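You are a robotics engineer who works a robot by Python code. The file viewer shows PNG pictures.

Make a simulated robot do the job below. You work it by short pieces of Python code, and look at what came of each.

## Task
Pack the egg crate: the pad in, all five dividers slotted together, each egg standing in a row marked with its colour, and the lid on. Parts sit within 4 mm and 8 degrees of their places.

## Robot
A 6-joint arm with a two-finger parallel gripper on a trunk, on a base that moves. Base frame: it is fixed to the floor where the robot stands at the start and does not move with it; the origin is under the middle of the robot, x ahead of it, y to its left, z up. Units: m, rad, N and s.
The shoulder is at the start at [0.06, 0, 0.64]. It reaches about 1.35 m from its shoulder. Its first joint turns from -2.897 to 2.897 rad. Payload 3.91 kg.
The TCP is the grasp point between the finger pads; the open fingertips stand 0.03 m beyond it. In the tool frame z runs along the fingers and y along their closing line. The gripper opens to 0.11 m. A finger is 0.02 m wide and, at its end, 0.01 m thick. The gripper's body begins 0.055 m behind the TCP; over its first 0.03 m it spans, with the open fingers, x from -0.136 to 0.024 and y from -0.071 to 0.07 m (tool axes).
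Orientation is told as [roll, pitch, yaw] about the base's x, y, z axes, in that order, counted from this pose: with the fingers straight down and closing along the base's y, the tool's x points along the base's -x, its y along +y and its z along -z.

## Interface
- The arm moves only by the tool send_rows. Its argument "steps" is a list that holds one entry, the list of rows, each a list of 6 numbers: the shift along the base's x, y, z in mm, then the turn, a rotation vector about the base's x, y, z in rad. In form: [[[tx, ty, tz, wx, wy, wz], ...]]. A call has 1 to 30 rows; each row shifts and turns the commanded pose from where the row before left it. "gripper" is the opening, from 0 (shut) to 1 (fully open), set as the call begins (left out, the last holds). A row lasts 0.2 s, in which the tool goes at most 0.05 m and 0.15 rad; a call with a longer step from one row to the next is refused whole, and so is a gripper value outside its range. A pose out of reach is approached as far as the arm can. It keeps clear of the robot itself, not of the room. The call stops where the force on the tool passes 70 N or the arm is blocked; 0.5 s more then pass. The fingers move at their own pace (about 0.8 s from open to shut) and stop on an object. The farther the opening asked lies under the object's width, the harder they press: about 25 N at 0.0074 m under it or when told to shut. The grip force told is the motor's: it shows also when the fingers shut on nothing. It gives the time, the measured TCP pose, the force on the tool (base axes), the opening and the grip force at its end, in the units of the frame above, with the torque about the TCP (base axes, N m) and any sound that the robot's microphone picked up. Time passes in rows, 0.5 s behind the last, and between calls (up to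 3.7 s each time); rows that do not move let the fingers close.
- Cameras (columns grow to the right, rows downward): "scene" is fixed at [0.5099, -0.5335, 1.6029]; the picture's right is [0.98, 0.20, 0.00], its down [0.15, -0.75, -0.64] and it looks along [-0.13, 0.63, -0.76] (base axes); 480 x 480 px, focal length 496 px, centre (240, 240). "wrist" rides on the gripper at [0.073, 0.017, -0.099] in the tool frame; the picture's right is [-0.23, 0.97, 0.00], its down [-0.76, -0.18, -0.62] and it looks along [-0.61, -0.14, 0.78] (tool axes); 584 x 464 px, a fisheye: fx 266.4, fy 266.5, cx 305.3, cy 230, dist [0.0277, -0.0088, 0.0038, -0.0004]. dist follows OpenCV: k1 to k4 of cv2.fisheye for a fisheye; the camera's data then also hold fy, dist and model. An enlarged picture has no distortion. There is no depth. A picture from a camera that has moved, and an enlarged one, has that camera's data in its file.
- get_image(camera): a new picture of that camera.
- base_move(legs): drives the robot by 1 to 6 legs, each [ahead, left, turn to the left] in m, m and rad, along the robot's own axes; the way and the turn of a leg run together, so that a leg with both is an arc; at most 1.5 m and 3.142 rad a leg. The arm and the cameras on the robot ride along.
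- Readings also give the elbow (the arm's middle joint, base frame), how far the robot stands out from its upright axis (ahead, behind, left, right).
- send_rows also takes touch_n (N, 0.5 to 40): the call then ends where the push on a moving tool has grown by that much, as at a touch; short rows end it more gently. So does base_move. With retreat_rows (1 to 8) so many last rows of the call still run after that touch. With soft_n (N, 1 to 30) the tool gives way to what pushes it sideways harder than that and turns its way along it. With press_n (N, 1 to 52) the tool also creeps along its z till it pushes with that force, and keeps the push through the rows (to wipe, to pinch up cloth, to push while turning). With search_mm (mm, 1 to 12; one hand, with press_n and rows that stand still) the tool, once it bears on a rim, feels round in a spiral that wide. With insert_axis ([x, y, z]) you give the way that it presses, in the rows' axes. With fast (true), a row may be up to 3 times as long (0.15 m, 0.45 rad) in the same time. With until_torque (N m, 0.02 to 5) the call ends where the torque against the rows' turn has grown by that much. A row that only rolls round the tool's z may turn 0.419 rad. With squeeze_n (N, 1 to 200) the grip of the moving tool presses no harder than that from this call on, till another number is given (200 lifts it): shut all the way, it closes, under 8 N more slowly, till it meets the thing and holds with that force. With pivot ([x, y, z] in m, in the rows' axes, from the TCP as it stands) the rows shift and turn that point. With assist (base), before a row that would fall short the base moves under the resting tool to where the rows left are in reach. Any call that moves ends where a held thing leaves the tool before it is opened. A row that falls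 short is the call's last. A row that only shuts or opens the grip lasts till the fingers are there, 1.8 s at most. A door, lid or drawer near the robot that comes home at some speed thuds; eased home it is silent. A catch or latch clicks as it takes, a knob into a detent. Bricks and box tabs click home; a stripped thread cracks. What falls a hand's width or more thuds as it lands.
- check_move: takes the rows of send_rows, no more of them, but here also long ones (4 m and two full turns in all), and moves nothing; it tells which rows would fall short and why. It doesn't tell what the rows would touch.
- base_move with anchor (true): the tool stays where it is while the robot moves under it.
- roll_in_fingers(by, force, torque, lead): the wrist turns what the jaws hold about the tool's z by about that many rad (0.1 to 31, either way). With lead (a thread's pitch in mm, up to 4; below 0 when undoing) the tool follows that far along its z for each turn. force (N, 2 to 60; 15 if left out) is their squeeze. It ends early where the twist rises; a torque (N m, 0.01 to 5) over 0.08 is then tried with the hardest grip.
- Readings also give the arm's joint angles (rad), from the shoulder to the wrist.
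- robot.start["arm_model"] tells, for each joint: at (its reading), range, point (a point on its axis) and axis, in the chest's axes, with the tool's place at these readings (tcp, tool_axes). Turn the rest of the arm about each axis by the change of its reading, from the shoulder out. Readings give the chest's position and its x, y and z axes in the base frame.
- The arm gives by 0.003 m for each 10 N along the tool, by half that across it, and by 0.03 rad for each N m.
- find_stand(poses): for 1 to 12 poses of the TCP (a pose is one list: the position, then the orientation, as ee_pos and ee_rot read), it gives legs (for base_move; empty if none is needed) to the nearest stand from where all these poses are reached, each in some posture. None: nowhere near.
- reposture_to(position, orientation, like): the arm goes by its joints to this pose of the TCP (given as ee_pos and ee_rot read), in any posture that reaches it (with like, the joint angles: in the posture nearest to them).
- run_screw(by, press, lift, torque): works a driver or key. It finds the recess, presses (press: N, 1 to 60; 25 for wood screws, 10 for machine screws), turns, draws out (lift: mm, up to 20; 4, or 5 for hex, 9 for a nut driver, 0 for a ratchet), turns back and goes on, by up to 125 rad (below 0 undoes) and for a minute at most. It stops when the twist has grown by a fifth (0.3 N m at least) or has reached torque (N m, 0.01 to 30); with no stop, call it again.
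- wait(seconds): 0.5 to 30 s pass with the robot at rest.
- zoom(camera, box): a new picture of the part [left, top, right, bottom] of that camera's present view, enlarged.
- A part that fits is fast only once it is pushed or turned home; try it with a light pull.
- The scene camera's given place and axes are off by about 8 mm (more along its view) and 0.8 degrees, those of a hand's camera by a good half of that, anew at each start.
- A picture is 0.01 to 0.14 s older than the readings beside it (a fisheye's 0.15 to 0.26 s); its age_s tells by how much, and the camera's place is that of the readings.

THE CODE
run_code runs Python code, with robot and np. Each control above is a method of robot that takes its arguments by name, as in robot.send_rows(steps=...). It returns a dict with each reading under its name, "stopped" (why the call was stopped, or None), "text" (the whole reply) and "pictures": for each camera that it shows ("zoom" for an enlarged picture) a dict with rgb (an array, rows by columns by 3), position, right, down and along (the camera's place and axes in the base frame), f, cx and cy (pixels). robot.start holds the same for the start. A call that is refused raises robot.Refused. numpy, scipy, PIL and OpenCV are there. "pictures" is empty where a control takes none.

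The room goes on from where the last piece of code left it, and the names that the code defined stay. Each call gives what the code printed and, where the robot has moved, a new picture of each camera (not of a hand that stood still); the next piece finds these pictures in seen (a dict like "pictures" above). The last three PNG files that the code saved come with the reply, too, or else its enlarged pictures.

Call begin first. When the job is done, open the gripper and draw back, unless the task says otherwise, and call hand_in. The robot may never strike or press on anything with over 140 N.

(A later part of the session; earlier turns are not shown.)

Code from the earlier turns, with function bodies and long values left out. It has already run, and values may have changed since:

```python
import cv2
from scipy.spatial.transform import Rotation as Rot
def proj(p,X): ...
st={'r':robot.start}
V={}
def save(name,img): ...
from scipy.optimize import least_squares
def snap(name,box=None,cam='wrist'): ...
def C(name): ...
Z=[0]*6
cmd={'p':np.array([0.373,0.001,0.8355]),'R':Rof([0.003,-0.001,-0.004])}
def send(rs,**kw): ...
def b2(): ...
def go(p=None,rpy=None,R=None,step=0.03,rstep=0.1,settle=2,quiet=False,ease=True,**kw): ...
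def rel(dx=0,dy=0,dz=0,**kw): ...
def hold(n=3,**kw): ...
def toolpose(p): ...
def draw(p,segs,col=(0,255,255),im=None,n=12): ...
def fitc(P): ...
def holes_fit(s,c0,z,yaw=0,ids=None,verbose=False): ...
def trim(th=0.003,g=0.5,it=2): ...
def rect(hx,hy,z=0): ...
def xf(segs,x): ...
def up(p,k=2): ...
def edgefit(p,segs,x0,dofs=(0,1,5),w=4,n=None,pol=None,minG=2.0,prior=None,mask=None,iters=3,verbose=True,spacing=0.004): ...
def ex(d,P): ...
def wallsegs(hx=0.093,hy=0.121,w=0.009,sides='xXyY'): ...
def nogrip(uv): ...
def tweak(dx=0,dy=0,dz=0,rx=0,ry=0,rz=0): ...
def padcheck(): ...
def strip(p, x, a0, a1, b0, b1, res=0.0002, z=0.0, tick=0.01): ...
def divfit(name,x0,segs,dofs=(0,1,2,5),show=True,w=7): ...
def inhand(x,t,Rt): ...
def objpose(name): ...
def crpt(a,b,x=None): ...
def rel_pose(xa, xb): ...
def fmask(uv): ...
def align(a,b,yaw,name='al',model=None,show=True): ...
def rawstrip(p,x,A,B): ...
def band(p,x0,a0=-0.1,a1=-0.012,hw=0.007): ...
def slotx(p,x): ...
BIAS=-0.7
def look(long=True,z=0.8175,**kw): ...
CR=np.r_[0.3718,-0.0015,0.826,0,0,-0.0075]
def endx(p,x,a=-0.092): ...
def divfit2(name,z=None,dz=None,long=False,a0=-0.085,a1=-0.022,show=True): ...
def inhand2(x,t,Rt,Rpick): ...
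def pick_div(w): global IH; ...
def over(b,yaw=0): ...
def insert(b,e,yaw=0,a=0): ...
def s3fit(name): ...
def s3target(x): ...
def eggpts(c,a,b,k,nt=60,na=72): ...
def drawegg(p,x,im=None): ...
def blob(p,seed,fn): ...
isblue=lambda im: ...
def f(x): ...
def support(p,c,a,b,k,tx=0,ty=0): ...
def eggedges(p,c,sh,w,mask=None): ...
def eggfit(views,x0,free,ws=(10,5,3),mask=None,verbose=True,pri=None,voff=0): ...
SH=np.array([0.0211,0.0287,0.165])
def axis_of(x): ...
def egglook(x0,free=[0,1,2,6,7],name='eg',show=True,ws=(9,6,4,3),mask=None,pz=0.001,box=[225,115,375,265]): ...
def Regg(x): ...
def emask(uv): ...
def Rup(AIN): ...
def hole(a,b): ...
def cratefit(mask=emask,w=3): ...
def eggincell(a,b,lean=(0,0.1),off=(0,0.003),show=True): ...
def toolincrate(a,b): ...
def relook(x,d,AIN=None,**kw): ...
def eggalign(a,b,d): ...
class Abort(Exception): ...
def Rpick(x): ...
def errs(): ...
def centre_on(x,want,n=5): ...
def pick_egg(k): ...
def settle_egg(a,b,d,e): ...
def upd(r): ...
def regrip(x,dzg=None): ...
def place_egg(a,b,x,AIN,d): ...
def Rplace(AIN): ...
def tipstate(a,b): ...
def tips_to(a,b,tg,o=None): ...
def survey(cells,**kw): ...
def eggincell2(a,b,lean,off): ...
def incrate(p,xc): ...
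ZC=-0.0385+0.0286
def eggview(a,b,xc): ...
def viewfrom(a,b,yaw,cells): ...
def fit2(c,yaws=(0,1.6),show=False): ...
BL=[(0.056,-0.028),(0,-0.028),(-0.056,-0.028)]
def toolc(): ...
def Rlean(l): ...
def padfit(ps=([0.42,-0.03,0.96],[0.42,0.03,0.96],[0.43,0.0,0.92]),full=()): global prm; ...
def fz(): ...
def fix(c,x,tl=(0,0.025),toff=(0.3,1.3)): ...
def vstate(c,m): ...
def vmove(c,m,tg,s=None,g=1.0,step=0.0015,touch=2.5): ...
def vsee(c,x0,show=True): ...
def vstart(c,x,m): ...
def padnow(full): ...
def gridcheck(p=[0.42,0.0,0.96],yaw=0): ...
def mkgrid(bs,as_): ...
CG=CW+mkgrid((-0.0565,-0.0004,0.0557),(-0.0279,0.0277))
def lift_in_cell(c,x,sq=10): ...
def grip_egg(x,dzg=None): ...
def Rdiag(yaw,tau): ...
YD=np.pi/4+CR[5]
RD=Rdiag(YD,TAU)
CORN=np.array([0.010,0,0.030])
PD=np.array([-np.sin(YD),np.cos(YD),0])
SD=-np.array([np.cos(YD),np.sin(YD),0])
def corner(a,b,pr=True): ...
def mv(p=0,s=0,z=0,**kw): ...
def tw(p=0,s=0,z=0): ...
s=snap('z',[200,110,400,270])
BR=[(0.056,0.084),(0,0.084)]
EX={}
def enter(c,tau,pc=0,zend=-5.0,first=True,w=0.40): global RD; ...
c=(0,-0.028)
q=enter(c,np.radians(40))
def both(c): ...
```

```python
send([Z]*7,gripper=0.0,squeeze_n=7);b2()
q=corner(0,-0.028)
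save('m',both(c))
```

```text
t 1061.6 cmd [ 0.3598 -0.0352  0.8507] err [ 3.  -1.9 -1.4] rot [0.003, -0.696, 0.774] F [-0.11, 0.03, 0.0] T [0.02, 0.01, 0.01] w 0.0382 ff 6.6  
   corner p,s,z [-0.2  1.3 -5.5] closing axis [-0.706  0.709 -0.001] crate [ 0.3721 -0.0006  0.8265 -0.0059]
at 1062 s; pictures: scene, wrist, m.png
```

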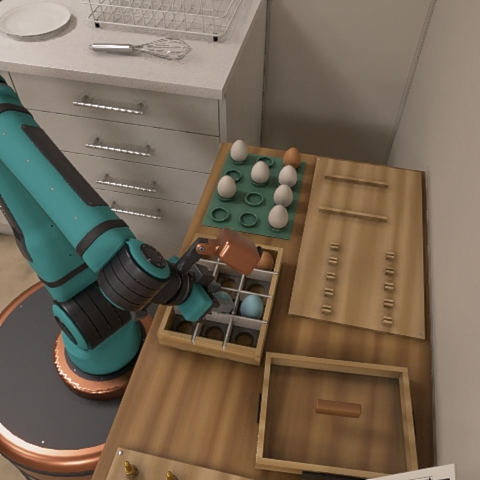

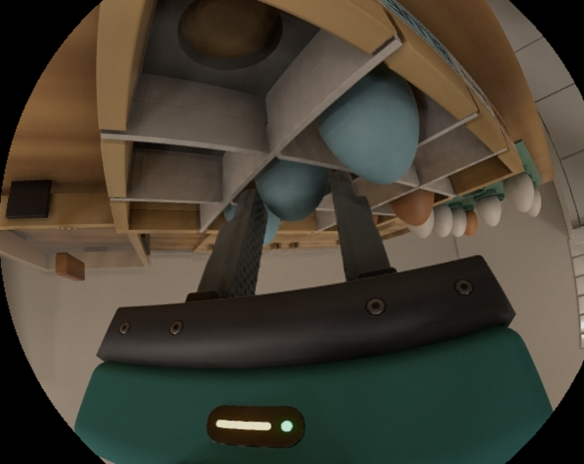

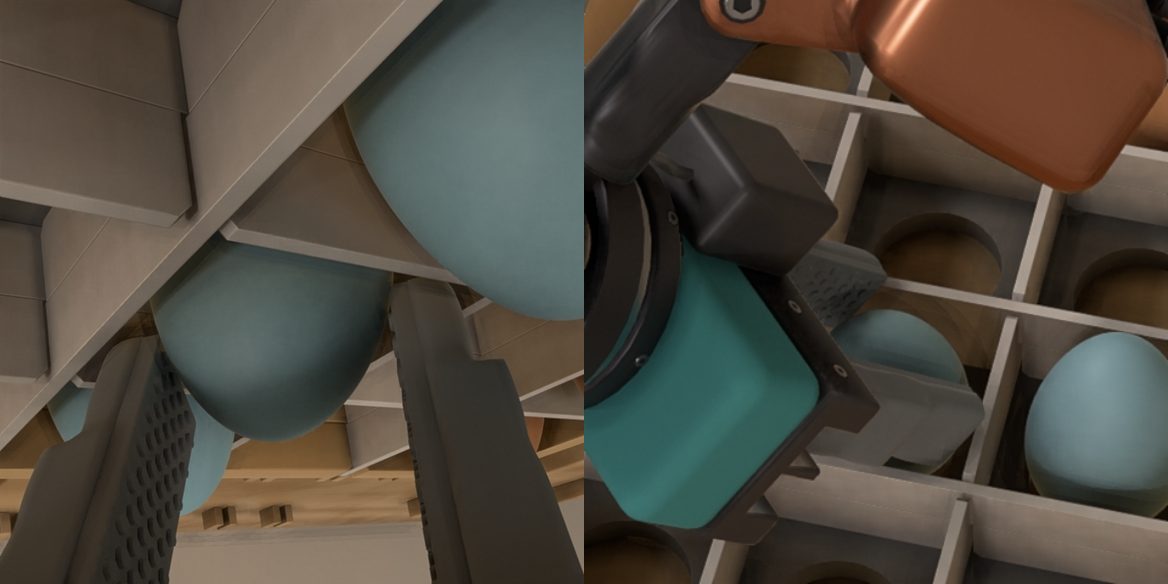

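```python
def capfit(x0,pri=[.002,.002,.003,.001,.002,.1,.05,.05],show=True):
    # egg in crate frame from the side view; only the cap is used
    xc=corner.xc;s=incrate(snap('z',[225,125,375,245]),xc)
    v0=proj(s,np.r_[x0[:2],max(x0[2]+0.003,-0.005)])[0][1]
    x,n,ni=eggfit([(s,2)],x0,[0,1,2,6,7],ws=(10,6,4,3),mask=lambda uv:uv[:,1]>v0-8,verbose=False,pri=pri)
    t,Rt=toolpose(V['z']);Rc=Rot.from_euler('xyz',xc[3:])
    top=Rc.apply(x[:3]+axis_of(x)*0.018)+xc[:3]
    ps=lambda v:np.array([(-v[0]+v[1])*0.7071,-(v[0]+v[1])*0.7071])
    h=hole(*c)
    print('   cap: centre p,s',np.round(ps(x[:2]-h)*1000,1),'z',round((x[2]-ZC)*1000,1),'lean p,s',np.round(ps(x[6:]),3),'cap in tool',np.round(Rt.T@(top-t)*1000,1),'n',n,ni)
    if show: capfit.im=drawegg(s,x)
    return x
xe=capfit(EX[c]);im0=capfit.im
r=mv(0,0,3.2,step=0.001,ease=False,settle=4)
q=corner(*c)
x1=xe.copy();x1[2]+=0.003;x1=capfit(x1)
save('m',np.hstack([im0,capfit.im]));save('m2',both(c))
```

```text
cap: centre p,s [0.9 1. ] z 0.1 lean p,s [-0.088  0.208] cap in tool [ 4.1 -1.7 17.7] n 31 29
t 1063.3 cmd [ 0.3598 -0.0352  0.8539] err [ 3.  -3.6 -1.1] rot [0.003, -0.696, 0.774] F [0.1, -0.42, -0.62] T [0.01, 0.01, -0.02] w 0.0382 ff 6.2  
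   corner p,s,z [-0.5  1.5 -2.1] closing axis [-0.706  0.709 -0.   ] crate [ 0.3722 -0.0014  0.8257 -0.0076]
   cap: centre p,s [ 0.2 -0.5] z 3.2 lean p,s [-0.069  0.224] cap in tool [ 3.3 -1.9 18.8] n 33 30
at 1063 s; pictures: scene, wrist, m.png, m2.png
```

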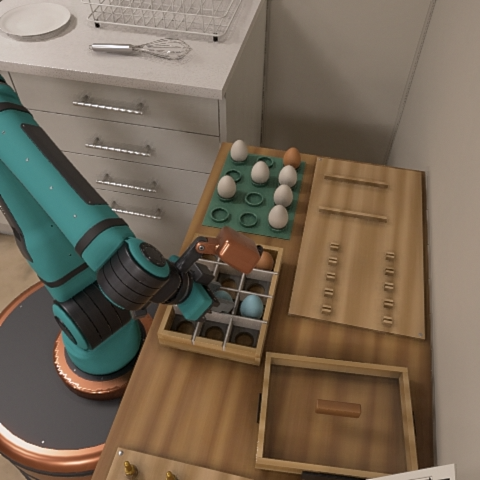

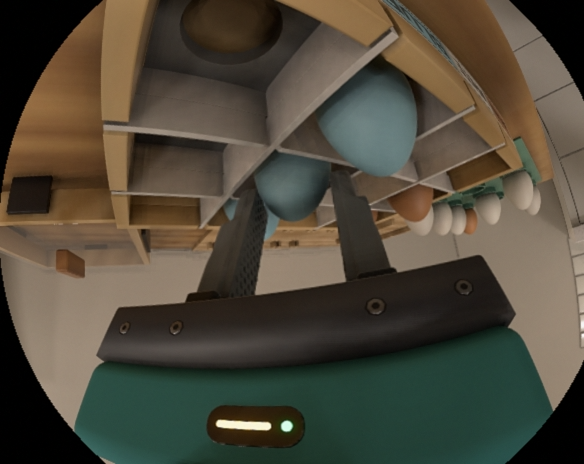

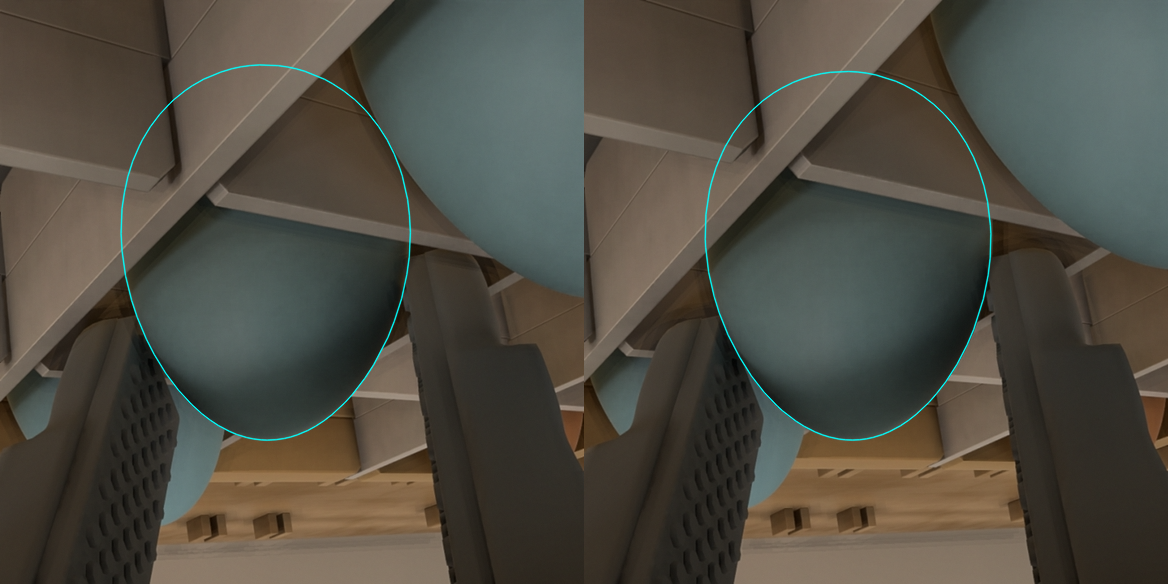

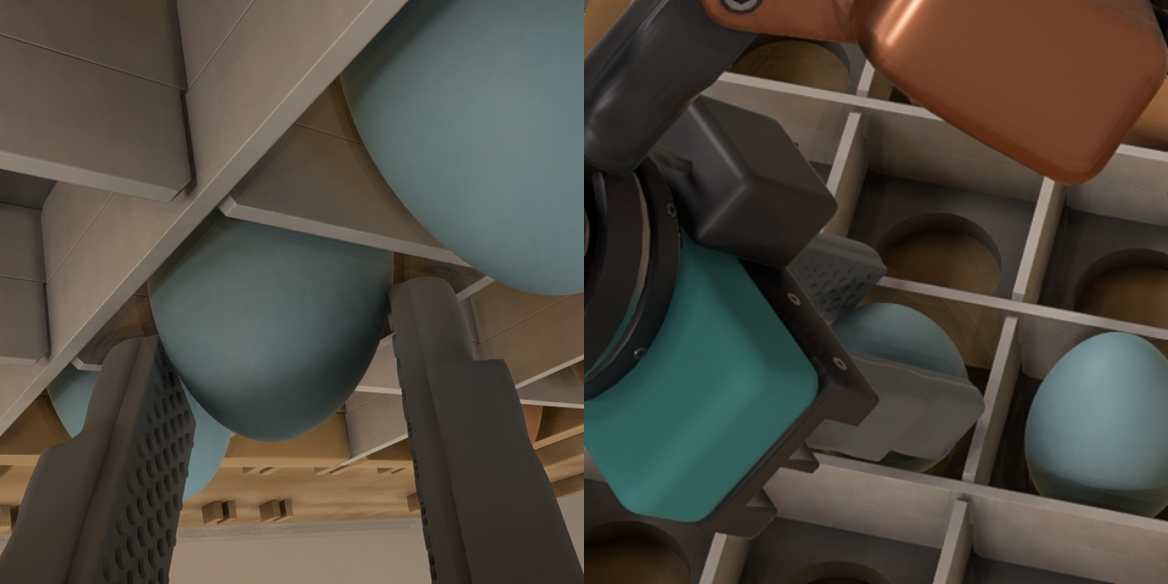

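```python
def psz(p,s,z): return np.array([(-p-s)*0.7071,(p-s)*0.7071,z])
def setheld(relc,lean):
    global dE,aE
    xc=corner.xc;t,Rt=toolpose(V['al']);Rr=Rot.from_euler('xyz',xc[3:]).inv().as_matrix()@Rt
    dE=CORN+[0,BIAS*0.001,0]+Rr.T@psz(*relc)/1000
    l=psz(lean[0],lean[1],np.sqrt(1-lean[0]**2-lean[1]**2));aE=Rr.T@l
def held(pr=True):
    q=corner(*c,pr=False);xc=corner.xc;t,Rt=toolpose(V['al']);Rc=Rot.from_euler('xyz',xc[3:]).inv()
    ce=Rc.apply(t+Rt@dE-xc[:3]);ax=Rc.apply(Rt@aE);h=hole(*c)
    e=(ce-[h[0],h[1],ZC])*1000
    if pr: print('   held: centre xy',np.round(e[:2],1),'z',round(e[2],1),'lean',np.round(ax[:2],3),'pole',np.round(e[:2]-28.5*ax[:2],1),'corner',np.round(q,1))
    held.x=np.r_[ce,SH,ax[:2]]
    return e,ax
def upright(ax,frac=1.0,dz=0):
    v=np.cross(ax,[0,0,1]);v=v/np.linalg.norm(v)*np.arcsin(np.linalg.norm(v))*frac
    Rn=Rot.from_rotvec(v).as_matrix()@cmd['R'];ce=cmd['p']+cmd['R']@dE
    return go(ce-Rn@dE+[0,0,dz/1000],R=Rn,step=0.002,rstep=0.02,settle=3,touch_n=2.5,ease=False)
setheld((0.1,-1.1,-4.4),(-0.08,0.21))
e,ax=held()
r=upright(ax,0.5,dz=1.5);e,ax=held()
if not r['stopped']:
    r=upright(ax,1.0);e,ax=held()
x1=capfit(held.x);save('m',np.hstack([capfit.im,drawegg(incrate(C('z'),corner.xc),held.x)]));save('m2',both(c))
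```

```text
held: centre xy [-0.4 -0.1] z 3.4 lean [-0.092 -0.205] pole [2.2 5.7] corner [-0.5  1.5 -2.1]
t 1065.3 cmd [ 0.3614 -0.0316  0.8565] err [ 3.9 -2.4 -1. ] rot [-0.049, -0.597, 0.808] F [0.19, 0.04, -0.44] T [-0.02, 0.0, -0.01] w 0.0382 ff 5.9  
   held: centre xy [0.4 0.4] z 4.4 lean [-0.053 -0.106] pole [1.9 3.5] corner [-0.5  0.1 -1. ]
t 1067.3 cmd [ 0.3633 -0.0279  0.8573] err [ 1.7 -1.8 -1.6] rot [-0.087, -0.481, 0.824] F [0.02, 0.03, -0.34] T [-0.02, 0.05, -0.03] w 0.0382 ff 5.9  
   held: centre xy [-0.8  0.1] z 4.1 lean [0.002 0.002] pole [-0.9  0.1] corner [ 0.3  0.7 -1.2]
   cap: centre p,s [ 0.6 -0.2] z 3.7 lean p,s [ 0.005 -0.001] cap in tool [ 3.2 -2.  18.9] n 32 29
at 1067 s; pictures: scene, wrist, m.png, m2.png
```

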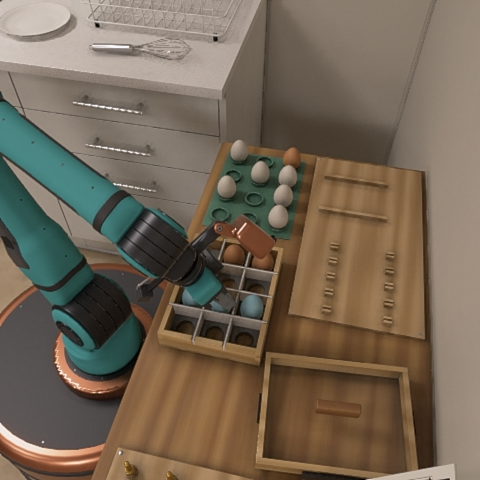

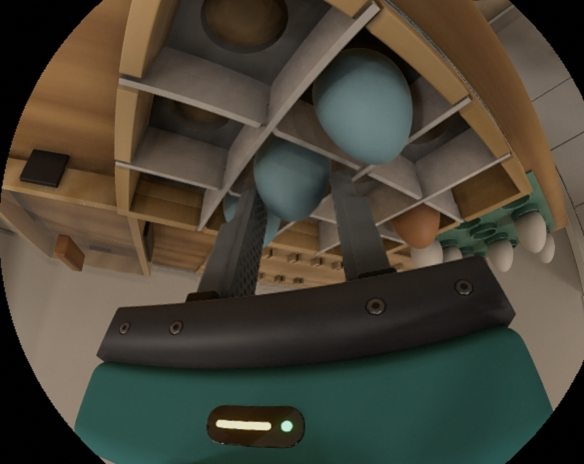

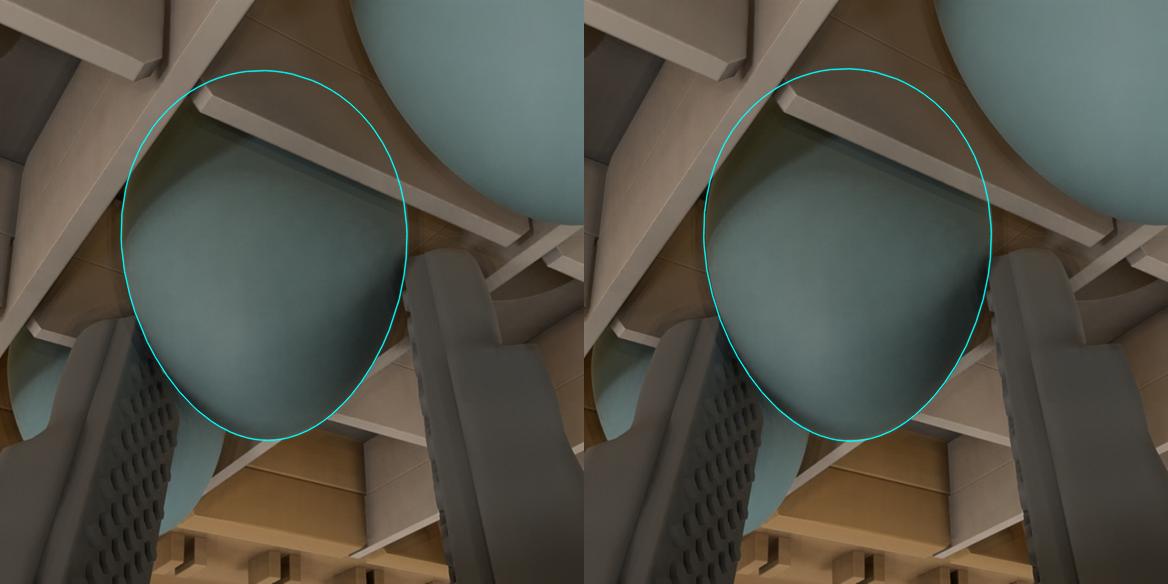

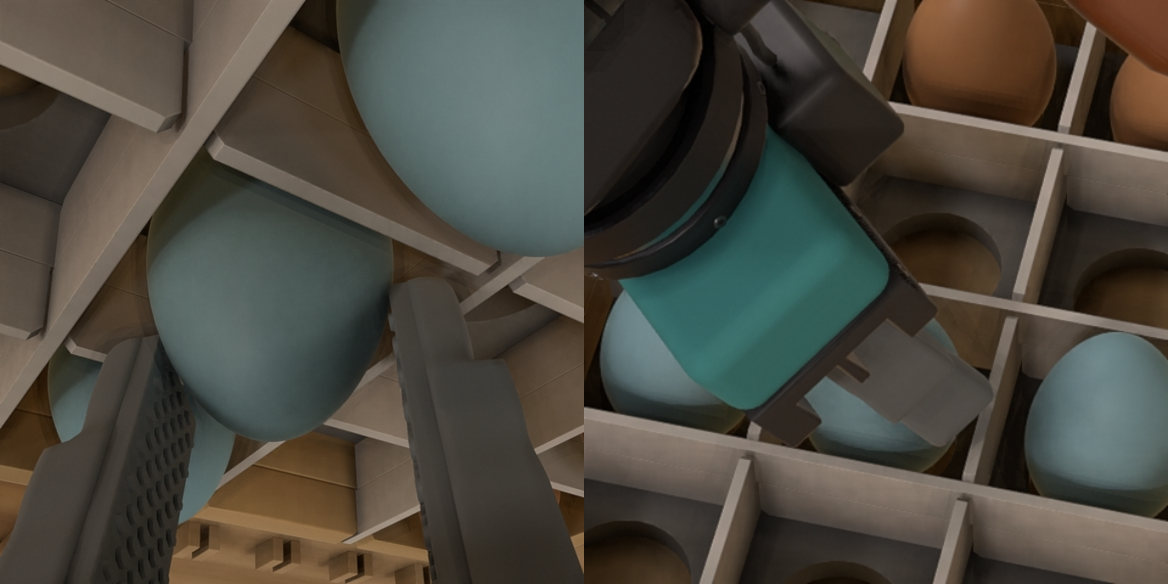

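```python
def setdown(zt=3.0,off=(0,0)):
    for i in range(10):
        e,ax=held();u=e[:2]-26*ax[:2]-off
        if np.abs(u).max()<0.3 and e[2]<zt+0.5: break
        tweak(dx=-u[0]*0.55,dy=-u[1]*0.55,dz=np.clip((zt-e[2])*0.6,-0.8,0.5))
    hold(3)
    w=st['r']['grip_width']
    send([Z]*5,gripper=(w+0.0045)/0.11);b2()
def leave():
    rel(dz=14,step=0.0035,settle=0,quiet=True,ease=False);rel(dz=40,step=0.012,settle=0,quiet=True)
    go([cmd['p'][0]+0.01,cmd['p'][1]+0.01,0.925],[0,0,0],step=0.015,rstep=0.09,settle=0,quiet=True)
setdown()
save('m2',both(c))
leave()
for k in BL: viewfrom(*k,0,[k]);EX[k]=fit2(k,(0,))
```

```text
held: centre xy [-0.8  0.1] z 4.1 lean [0.002 0.001] pole [-0.9  0.1] corner [ 0.3  0.7 -1.2]
   held: centre xy [0.4 0.6] z 3.3 lean [0.002 0.001] pole [0.4 0.6] corner [-0.2 -0.6 -2. ]
   held: centre xy [-0.  -0.3] z 3.5 lean [0.002 0.001] pole [-0.1 -0.3] corner [-0.6  0.4 -1.9]
   held: centre xy [-0.  -0.3] z 3.5 lean [0.002 0.001] pole [-0.1 -0.3] corner [-0.6  0.4 -1.9]
   held: centre xy [ 0.2 -0. ] z 2.9 lean [0.002 0.001] pole [ 0.2 -0.1] corner [-0.6  0.  -2.5]
t 1071.6 cmd [ 0.3636 -0.0279  0.8558] err [ 3.6 -2.8 -1.2] rot [-0.087, -0.481, 0.824] F [-0.08, -0.25, -0.82] T [-0.04, 0.01, -0.02] w 0.0382 ff 5.9  
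t 1073.0 cmd [ 0.3636 -0.0279  0.8558] err [ 2.6 -2.6 -0.8] rot [-0.087, -0.481, 0.824] F [0.26, -0.81, 0.13] T [-0.06, -0.02, -0.02] w 0.043 ff 0.0  
cell (0.056, -0.028) centre [1.9 3.1] lean [0.021 0.252] deg 14.5 sphere [1.7 0.5] u [ 1.3 -4.1] inl 71 off [ 0. -0.]
cell (0, -0.028) centre [3.1 0.5] lean [0.128 0.006] deg 7.4 sphere [1.8 0.5] u [-0.5  0.4] inl 72 off [ 0. -0.]
cell (-0.056, -0.028) centre [0.6 4.4] lean [0.039 0.239] deg 13.9 sphere [0.2 1.9] u [-0.5 -2.5] inl 71 off [-0.  0.]
at 1085 s; pictures: scene, wrist, m2.png
```

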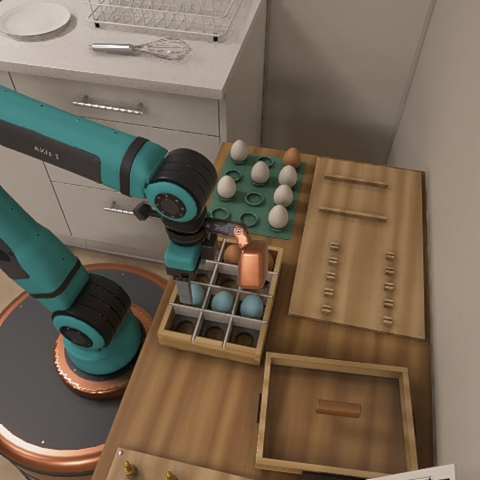

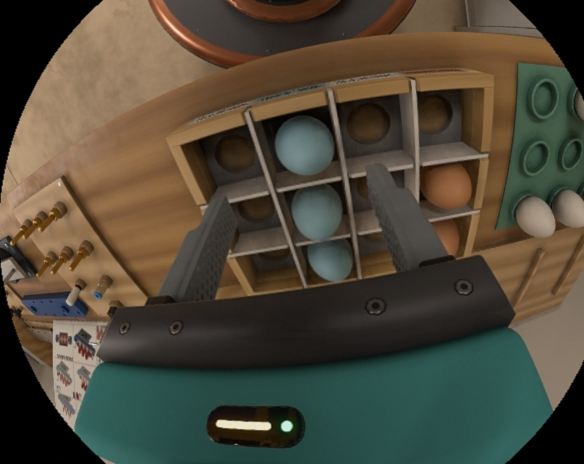

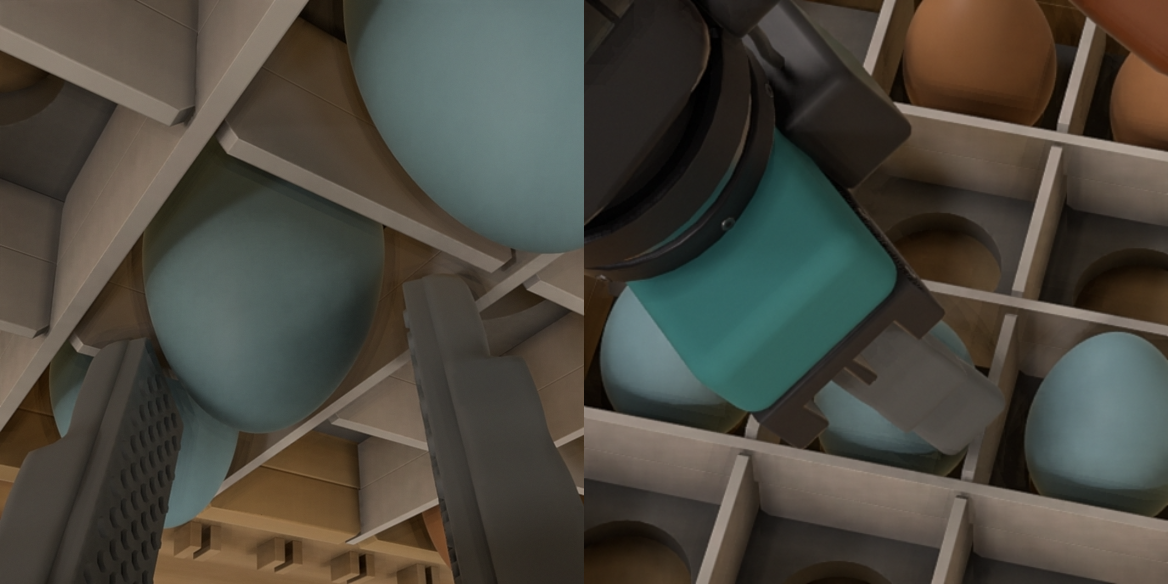

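```python
def setdiag(psi):
    global PSI,YD,PD,SD,PC,SC
    PSI=psi;YD=psi+CR[5]
    PD=np.array([-np.sin(YD),np.cos(YD),0]);SD=-np.array([np.cos(YD),np.sin(YD),0])
    PC=np.array([-np.sin(psi),np.cos(psi)]);SC=-np.array([np.cos(psi),np.sin(psi)])
def ps(v): return np.array([v[:2]@PC,v[:2]@SC])
def psz(p,s,z): return np.r_[PC*p+SC*s,z]
def cellc(c): return np.array([c[0]+np.sign(c[0])*0.0006,c[1]+(np.sign(c[1])*0.0006 if abs(c[1])>0.05 else 0)])
def corner(a,b,pr=True):
    xc=cratefit(w=4);t,Rt=toolpose(V['al'])
    cc=t+Rt@(CORN+[0,BIAS*0.001,0])
    e=(Rot.from_euler('xyz',xc[3:]).inv().apply(cc-xc[:3])-[a,b,0])*1000
    q=np.r_[ps(e),e[2]]
    if pr: print('   corner p,s,z',np.round(q,1),'crate',xc[[0,1,2,5]])
    corner.xc=xc;corner.c=np.array([a,b,0])+e/1000
    return q
def capfit(x0,pri=[.002,.002,.003,.001,.002,.1,.05,.05],show=True):
    xc=corner.xc;s=incrate(snap('z',[225,125,375,245]),xc)
    v0=proj(s,np.r_[x0[:2],max(x0[2]+0.003,-0.005)])[0][1]
    x,n,ni=eggfit([(s,2)],x0,[0,1,2,6,7],ws=(12,8,5,3),mask=lambda uv:uv[:,1]>v0-8,verbose=False,pri=pri)
    t,Rt=toolpose(V['z']);Rc=Rot.from_euler('xyz',xc[3:])
    top=Rc.apply(x[:3]+axis_of(x)*0.018)+xc[:3];h=hole(*c)
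    print('   cap: centre p,s',np.round(ps(x[:2]-h)*1000,1),'z',round((x[2]-ZC)*1000,1),'lean p,s',np.round(ps(x[6:]),3),'cap in tool',np.round(Rt.T@(top-t)*1000,1),'n',n,ni)
    if show: capfit.im=drawegg(s,x)
    return x
def reach(c,tau):
    R=Rdiag(YD,tau);p=crpt(*c)-R@CORN+[0,0,-0.005]
    dv=Rot.from_matrix(R@cmd['R'].T).as_rotvec()
    return robot.check_move(steps=[[list(map(float,np.r_[(p-cmd['p'])*1000,dv]))]])['text'][:120]
setdiag(-np.pi/4)
for t in (28,32,35,38): print(t,reach(BL[2],np.radians(t)))
c=BL[0]
x=EX[c];sec=x[:2]+0.006*x[6:]-cellc(c);print('section p,s',ps(sec)*1000,'lean',ps(x[6:]),'pole',ps(x[:2]-0.0285*x[6:]-hole(*c))*1000)
q=enter(c,np.radians(38),pc=ps(sec)[0]*1000*0.8)
save('m',both(c))
```

```text
28 every row is in reach
32 every row is in reach
35 every row is in reach
38 would fall short: row 1 (row 1: joint 3 at its end (1 is at the shoulder); short by 0.004 m and 0.052 rad; no clear post
section p,s [4.6179 1.9741] lean [0.1925 0.1634] pole [-1.9292 -3.8125]
   corner p,s,z [ 1.6 -2.5 28.2] crate [ 0.3707 -0.0021  0.8261 -0.0086]
   corner p,s,z [3.8 1.6 9.4] crate [ 0.3711 -0.0023  0.8265 -0.0084]
t 1095.9 cmd [ 0.4192 -0.0147  0.8616] err [ 1.7 -1.6 -1. ] rot [-0.001, -0.662, -0.792] F [-0.21, -0.4, -0.14] T [0.03, 0.0, -0.05] w 0.0443 ff 0.1  
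   corner p,s,z [3.6 1.9 5. ] crate [ 0.3701 -0.0018  0.8268 -0.0073]
t 1097.5 cmd [ 0.4179 -0.0164  0.8576] err [ 3.5 -1.9 -1.4] rot [-0.001, -0.662, -0.792] F [0.03, -0.03, -0.1] T [-0.01, -0.01, -0.04] w 0.0443 ff 0.2  
   corner p,s,z [1.6 0.8 0.5] crate [ 0.3709 -0.0002  0.8274 -0.0071]
t 1099.3 cmd [ 0.417  -0.0168  0.8536] err [ 2.5 -2.4 -0.8] rot [-0.001, -0.662, -0.792] F [0.28, 0.28, -0.3] T [-0.04, -0.04, -0.01] w 0.0443 ff 0.3  
   corner p,s,z [ 2.   1.5 -3.3] crate [ 0.3701 -0.0023  0.8266 -0.0085]
t 1100.4 cmd [ 0.4162 -0.0177  0.8518] err [ 2.3 -1.2 -0.3] rot [0.001, -0.662, -0.792] F [0.19, 0.26, 0.21] T [0.0, 0.0, -0.01] w 0.0443 ff 0.0  
   corner p,s,z [ 0.   2.  -4.7] crate [ 0.3711 -0.0015  0.8252 -0.0059]
at 1100 s; pictures: scene, wrist, m.png
```

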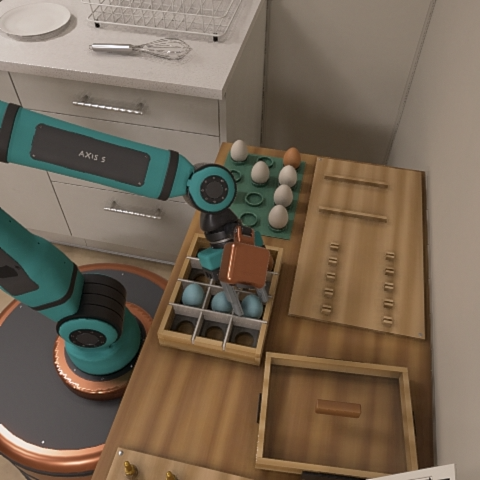

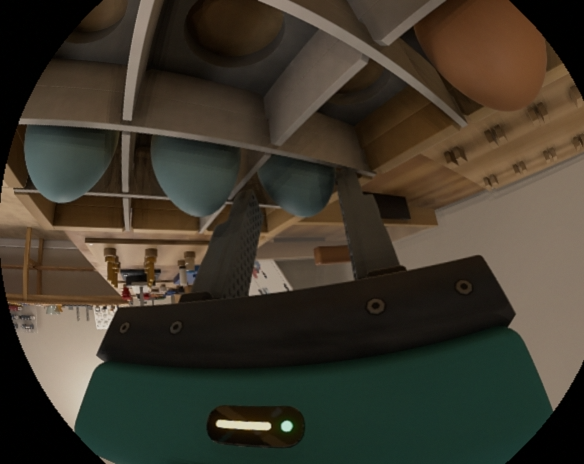

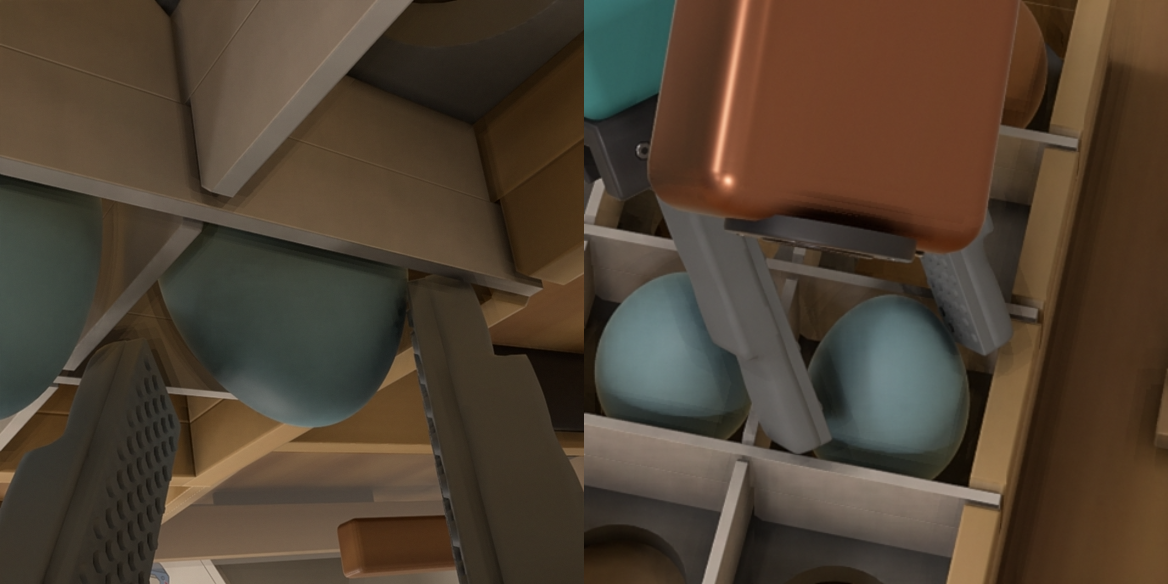

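```python
r=mv(0,0,-1.0,step=0.0005,touch_n=1.5,ease=False)
send([Z]*7,gripper=0.0,squeeze_n=7);b2()
q=corner(*cellc(c))
def scenecam():
    global XS
    uv=proj(snap('sc',None,'scene'),crpt(0,0))[0]
    z=snap('zs',[uv[0]-75,uv[1]-75,uv[0]+75,uv[1]+75],'scene')
    x0=globals().get('XS',None)
    if x0 is None:
        best=None
        x0=CR.copy()
        for w in (20,10,5): x0=edgefit(z,CG,x0,dofs=(0,1,5),w=w,iters=3,prior=[0.01]*3+[0.02]*3,verbose=True)
    XS=edgefit(z,CG,x0,dofs=range(6),w=3,iters=3,prior=[0.003,0.003,0.003,0.01,0.01,0.01],verbose=True)
    return z
z=scenecam();save('m',draw(z,xf(CG,XS)) if isinstance(draw(z,xf(CG,XS)),np.ndarray) else z['rgb'])
x1=capfit(EX[c]);save('m2',capfit.im)
```

```text
t 1101.6 cmd [ 0.4162 -0.0177  0.8508] err [ 3.7 -2.6 -1. ] rot [0.001, -0.662, -0.792] F [0.14, 0.03, -0.08] T [-0.01, 0.0, -0.03] w 0.0443 ff 0.1  
t 1103.8 cmd [ 0.4162 -0.0177  0.8508] err [ 2.3 -1.5 -0.6] rot [0.002, -0.664, -0.792] F [0.72, -0.08, 1.5] T [0.01, -0.03, -0.01] w 0.0373 ff 5.3  
   corner p,s,z [-0.5  2.6 -5.6] crate [ 0.3713 -0.0017  0.8257 -0.0075]
fit [ 0.3755 -0.0128  0.826   0.      0.     -0.025 ] n 627 inl 318 med 0.52
fit [ 0.3755 -0.0128  0.826   0.      0.     -0.025 ] n 589 inl 337 med 0.5
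fit [ 0.3754 -0.0129  0.826   0.      0.     -0.0242] n 577 inl 444 med 0.29
fit [ 0.3751 -0.012   0.8241 -0.0051  0.0035 -0.0233] n 574 inl 452 med 0.26
   cap: centre p,s [-0.3  3.7] z -0.8 lean p,s [0.084 0.265] cap in tool [ 7.3  0.8 16.8] n 31 29
at 1104 s; pictures: scene, wrist, m.png, m2.png
```

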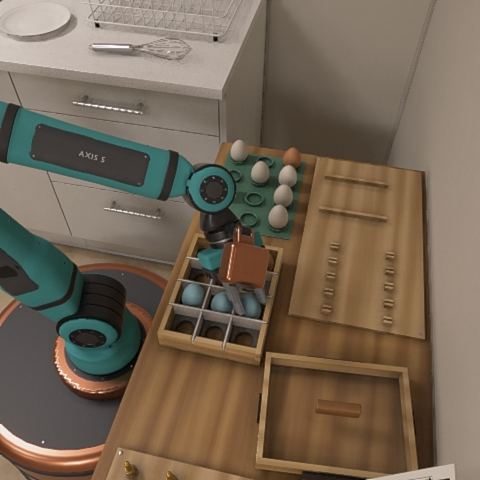

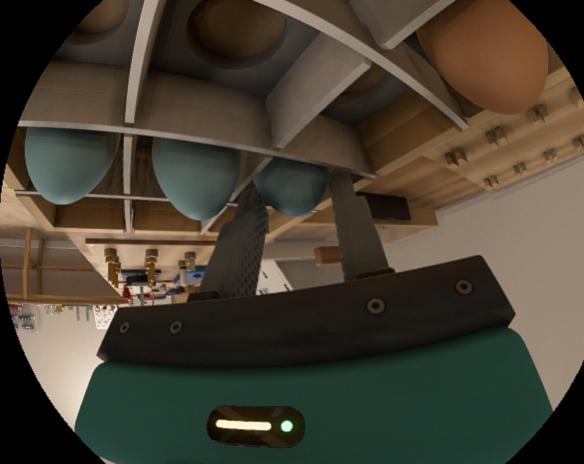

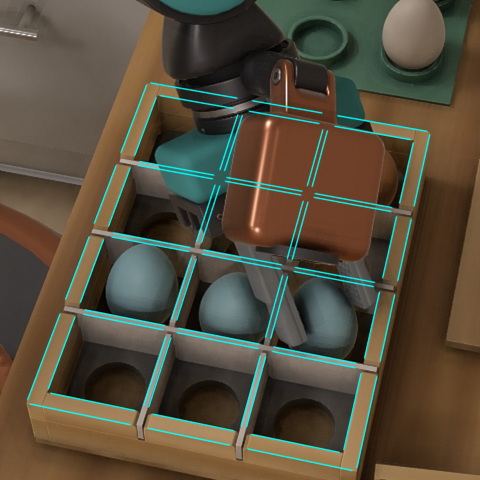

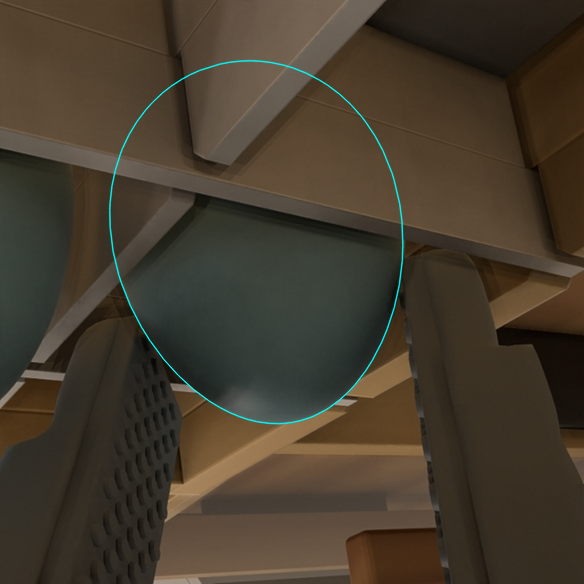

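```python
def jointfit(x0,pri=[.002,.002,.003,.001,.002,.1,.08,.08],ws=(10,6,4,3)):
    xc=corner.xc;s=incrate(snap('z',[225,125,375,245]),xc)
    v0=proj(s,np.r_[x0[:2],max(x0[2]+0.003,-0.005)])[0][1]
    sc=incrate(snap('sc',None,'scene'),XS);uv=proj(sc,x0[:3])[0]
    z=incrate(snap('zs',[uv[0]-40,uv[1]-40,uv[0]+40,uv[1]+40],'scene'),XS)
    x=np.array(x0,float);free=[0,1,2,6,7];scl=np.array([.001]*3+[.03,.03]);pri=np.array(pri)
    for w in ws:
        E=[eggedges(s,x[:3],x[3:],2*w,lambda uv:uv[:,1]>v0-8),eggedges(z,x[:3],x[3:],w)];xi=x.copy()
        def f(y):
            xx=xi.copy();xx[free]+=y[:5]*scl
            r0=(support(s,xx[:3],*xx[3:])[1]-E[0][1])[E[0][0]]/1.0
            r1=(support(z,xx[:3]+np.r_[y[5:7]*0.001,0],*xx[3:])[1]-E[1][1])[E[1][0]]/0.5
            r=np.r_[r0,r1];r=np.sign(r)*np.sqrt(np.log1p((r/1.5)**2))*1.5
            return np.r_[r,((xx-x0)/pri)[free],y[5:7]/0.25]
        r=least_squares(lambda y:f(y-1),np.ones(7),diff_step=0.02,max_nfev=15);y=r.x-1;x[free]=xi[free]+y[:5]*scl
    n0=E[0][0].sum();n1=E[1][0].sum();h=hole(*c)
    print('   joint: centre p,s',np.round(ps(x[:2]-h)*1000,1),'z',round((x[2]-ZC)*1000,1),'lean p,s',np.round(ps(x[6:]),3),'pole xy',np.round((x[:2]-h)*1000-28.5*x[6:],1),'inl',(np.abs(r.fun[:n0])<1.2).sum(),n0,(np.abs(r.fun[n0:n0+n1])<1.2).sum(),n1,'off',np.round(y[5:],1))
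    a=drawegg(s,x);b=drawegg(z,x);jointfit.im=np.hstack([a,cv2.resize(b,(a.shape[0],a.shape[0]))])
    return x
x1=jointfit(x1);im0=jointfit.im
r=mv(0,0,4.0,step=0.001,ease=False,settle=4)
q=corner(*cellc(c))
x2=x1.copy();x2[2]+=0.0035;x2=jointfit(x2)
save('m',im0);save('m2',jointfit.im)
```

```text
joint: centre p,s [-0.2  3.9] z -0.6 lean p,s [0.08  0.289] pole xy [ 1.3 -4.9] inl 30 31 36 43 off [-0.1 -0. ]
t 1105.7 cmd [ 0.4162 -0.0177  0.8548] err [ 2.9 -2.3 -1.5] rot [0.0, -0.662, -0.792] F [0.22, 0.02, -0.67] T [-0.01, 0.01, 0.03] w 0.0373 ff 5.1  
   corner p,s,z [-0.5  2.4 -2.3] crate [ 0.3706  0.0001  0.8261 -0.0079]
   joint: centre p,s [-0.3  3.6] z 2.6 lean p,s [0.089 0.281] pole xy [ 1.1 -5.1] inl 29 33 30 43 off [-0.1 -0. ]
at 1106 s; pictures: scene, wrist, m.png, m2.png
```

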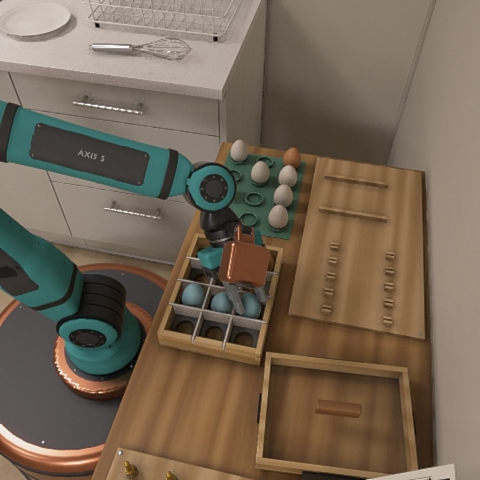

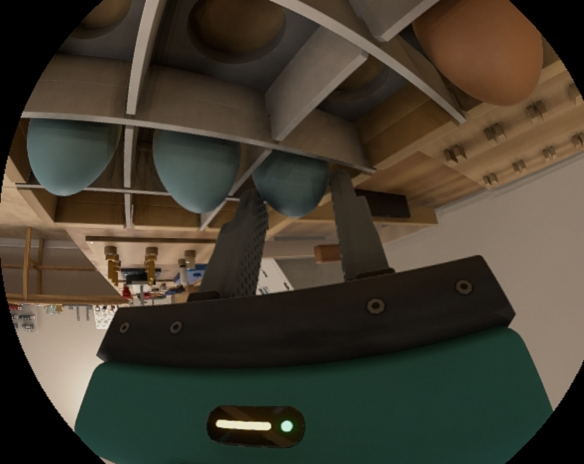

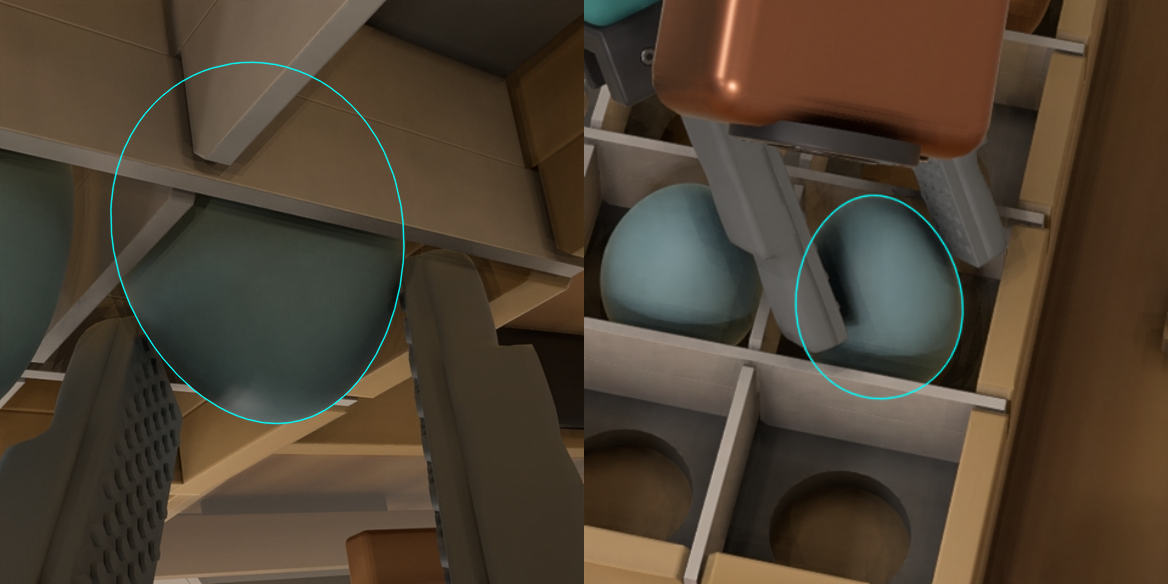

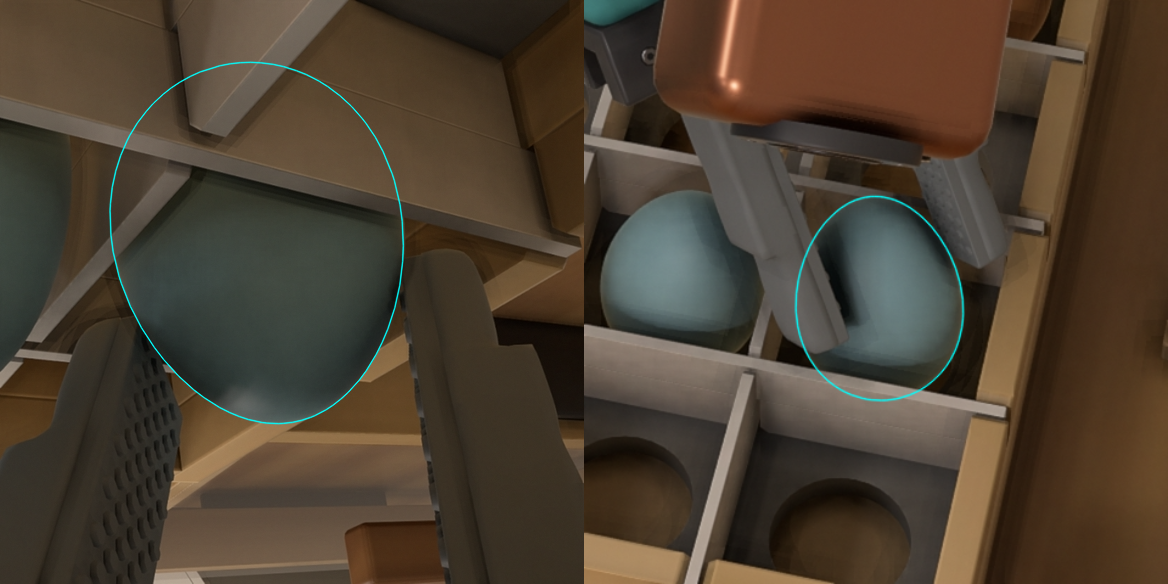

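```python
def setheld_x(x):
    global dE,aE
    xc=corner.xc;t,Rt=toolpose(V['al']);Rc=Rot.from_euler('xyz',xc[3:])
    dE=Rt.T@(Rc.apply(x[:3])+xc[:3]-t);aE=Rt.T@Rc.apply(axis_of(x))
xm=x2.copy();xm[6:]=psz(0.083,0.275,0)[:2]
setheld_x(xm)
e,ax=held()
r=upright(ax,0.4,dz=3.0);e,ax=held()
if not r['stopped']:
    tweak(dx=-e[0]*0.5,dy=-e[1]*0.5,dz=6.5-e[2]);e,ax=held()
    r=upright(ax,1.0);e,ax=held()
x3=jointfit(held.x);save('m',jointfit.im)
```

```text
held: centre xy [-2.8  2.3] z 2.5 lean [-0.134  0.249] pole [ 1.  -4.8] corner [-0.1  2.  -2.3]
t 1107.7 cmd [ 0.4181 -0.0213  0.8587] err [ 1.7 -3.  -1.3] rot [0.036, -0.556, -0.81] F [0.27, -0.11, -0.48] T [0.0, -0.02, -0.04] w 0.0373 ff 4.7  
   held: centre xy [-1.7  1.7] z 5.5 lean [-0.081  0.156] pole [ 0.6 -2.7] corner [0.1 0.2 0.5]
   held: centre xy [-1.   1.5] z 6.8 lean [-0.081  0.156] pole [ 1.3 -2.9] corner [ 0.5 -0.4  1.7]
t 1111.2 cmd [ 0.4219 -0.0278  0.8599] err [ 1.9 -4.3 -0.7] rot [0.092, -0.387, -0.837] F [-0.11, -0.05, -0.33] T [0.01, 0.02, -0.01] w 0.0373 ff 4.1  
   held: centre xy [-1.4  1. ] z 6.6 lean [-0.007 -0.001] pole [-1.2  1. ] corner [-0.5 -1.2  1.2]
   joint: centre p,s [0.  3.6] z 7.4 lean p,s [-0.023 -0.046] pole xy [-2.9  3.9] inl 30 32 6 20 off [0.  0.1]
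at 1111 s; pictures: scene, wrist, m.png
```

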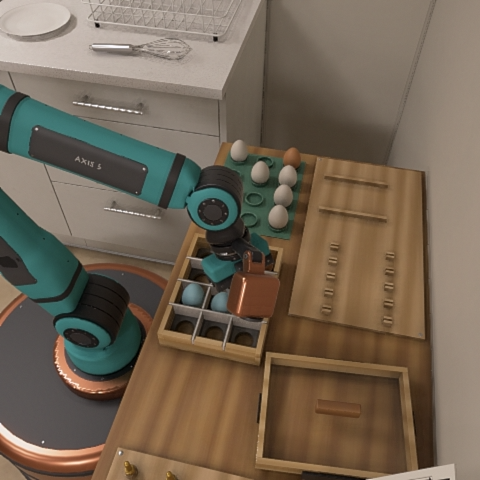

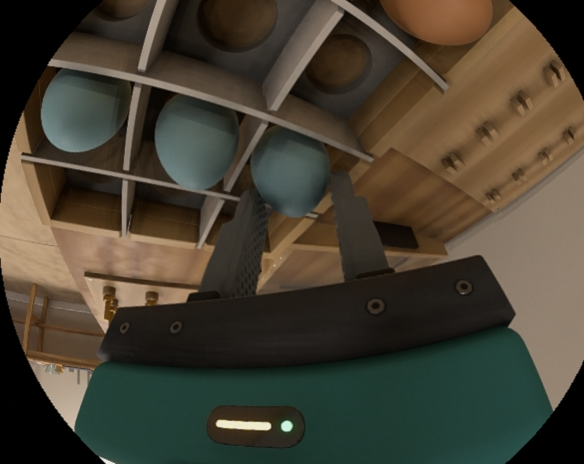

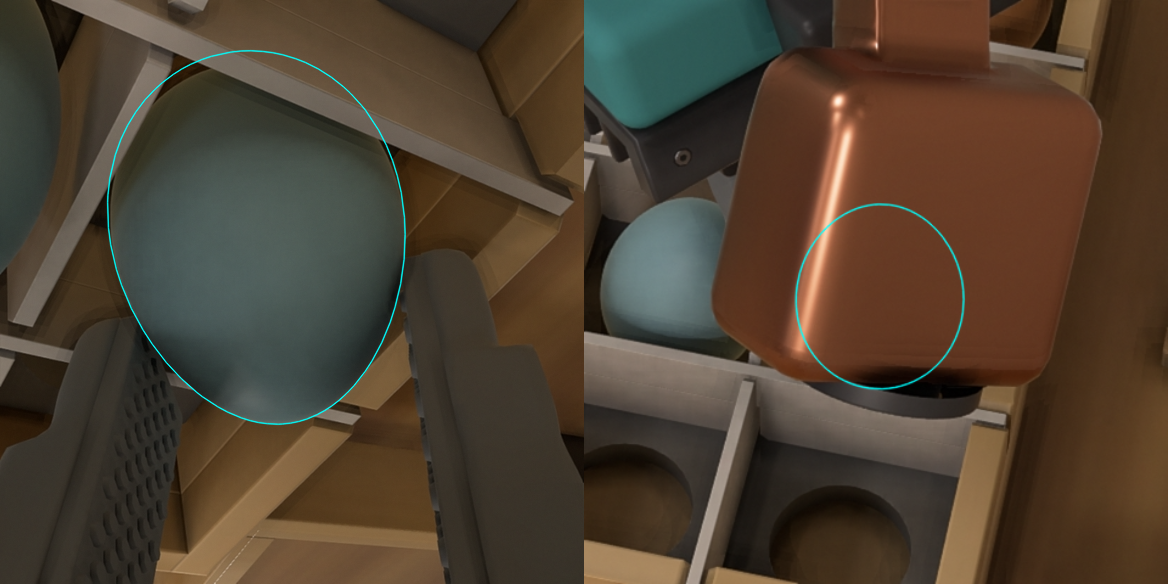

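```python
e,ax=held()
s=incrate(snap('z',[225,115,375,235]),corner.xc)
x4,n,ni=eggfit([(s,2)],held.x,[0,1,2,6,7],ws=(6,4,3),mask=lambda uv:(uv[:,1]>215)|((uv[:,0]<200)&(uv[:,1]>150)),verbose=False,pri=[.0007,.0007,.001,.001,.002,.1,.03,.03])
print('wrist only: centre',ps(x4[:2]-held.x[:2])*1000,(x4[2]-held.x[2])*1000,'lean',ps(x4[6:]),n,ni)
save('m',np.hstack([drawegg(s,held.x),drawegg(s,x4)]))
```

```text
held: centre xy [-1.4  0.9] z 6.6 lean [-0.007 -0.001] pole [-1.2  1. ] corner [-0.5 -1.3  1.1]
wrist only: centre [0.1841 0.2424] 0.449250208501382 lean [-0.019   0.0331] 48 35
at 1111 s; pictures: m.png
```

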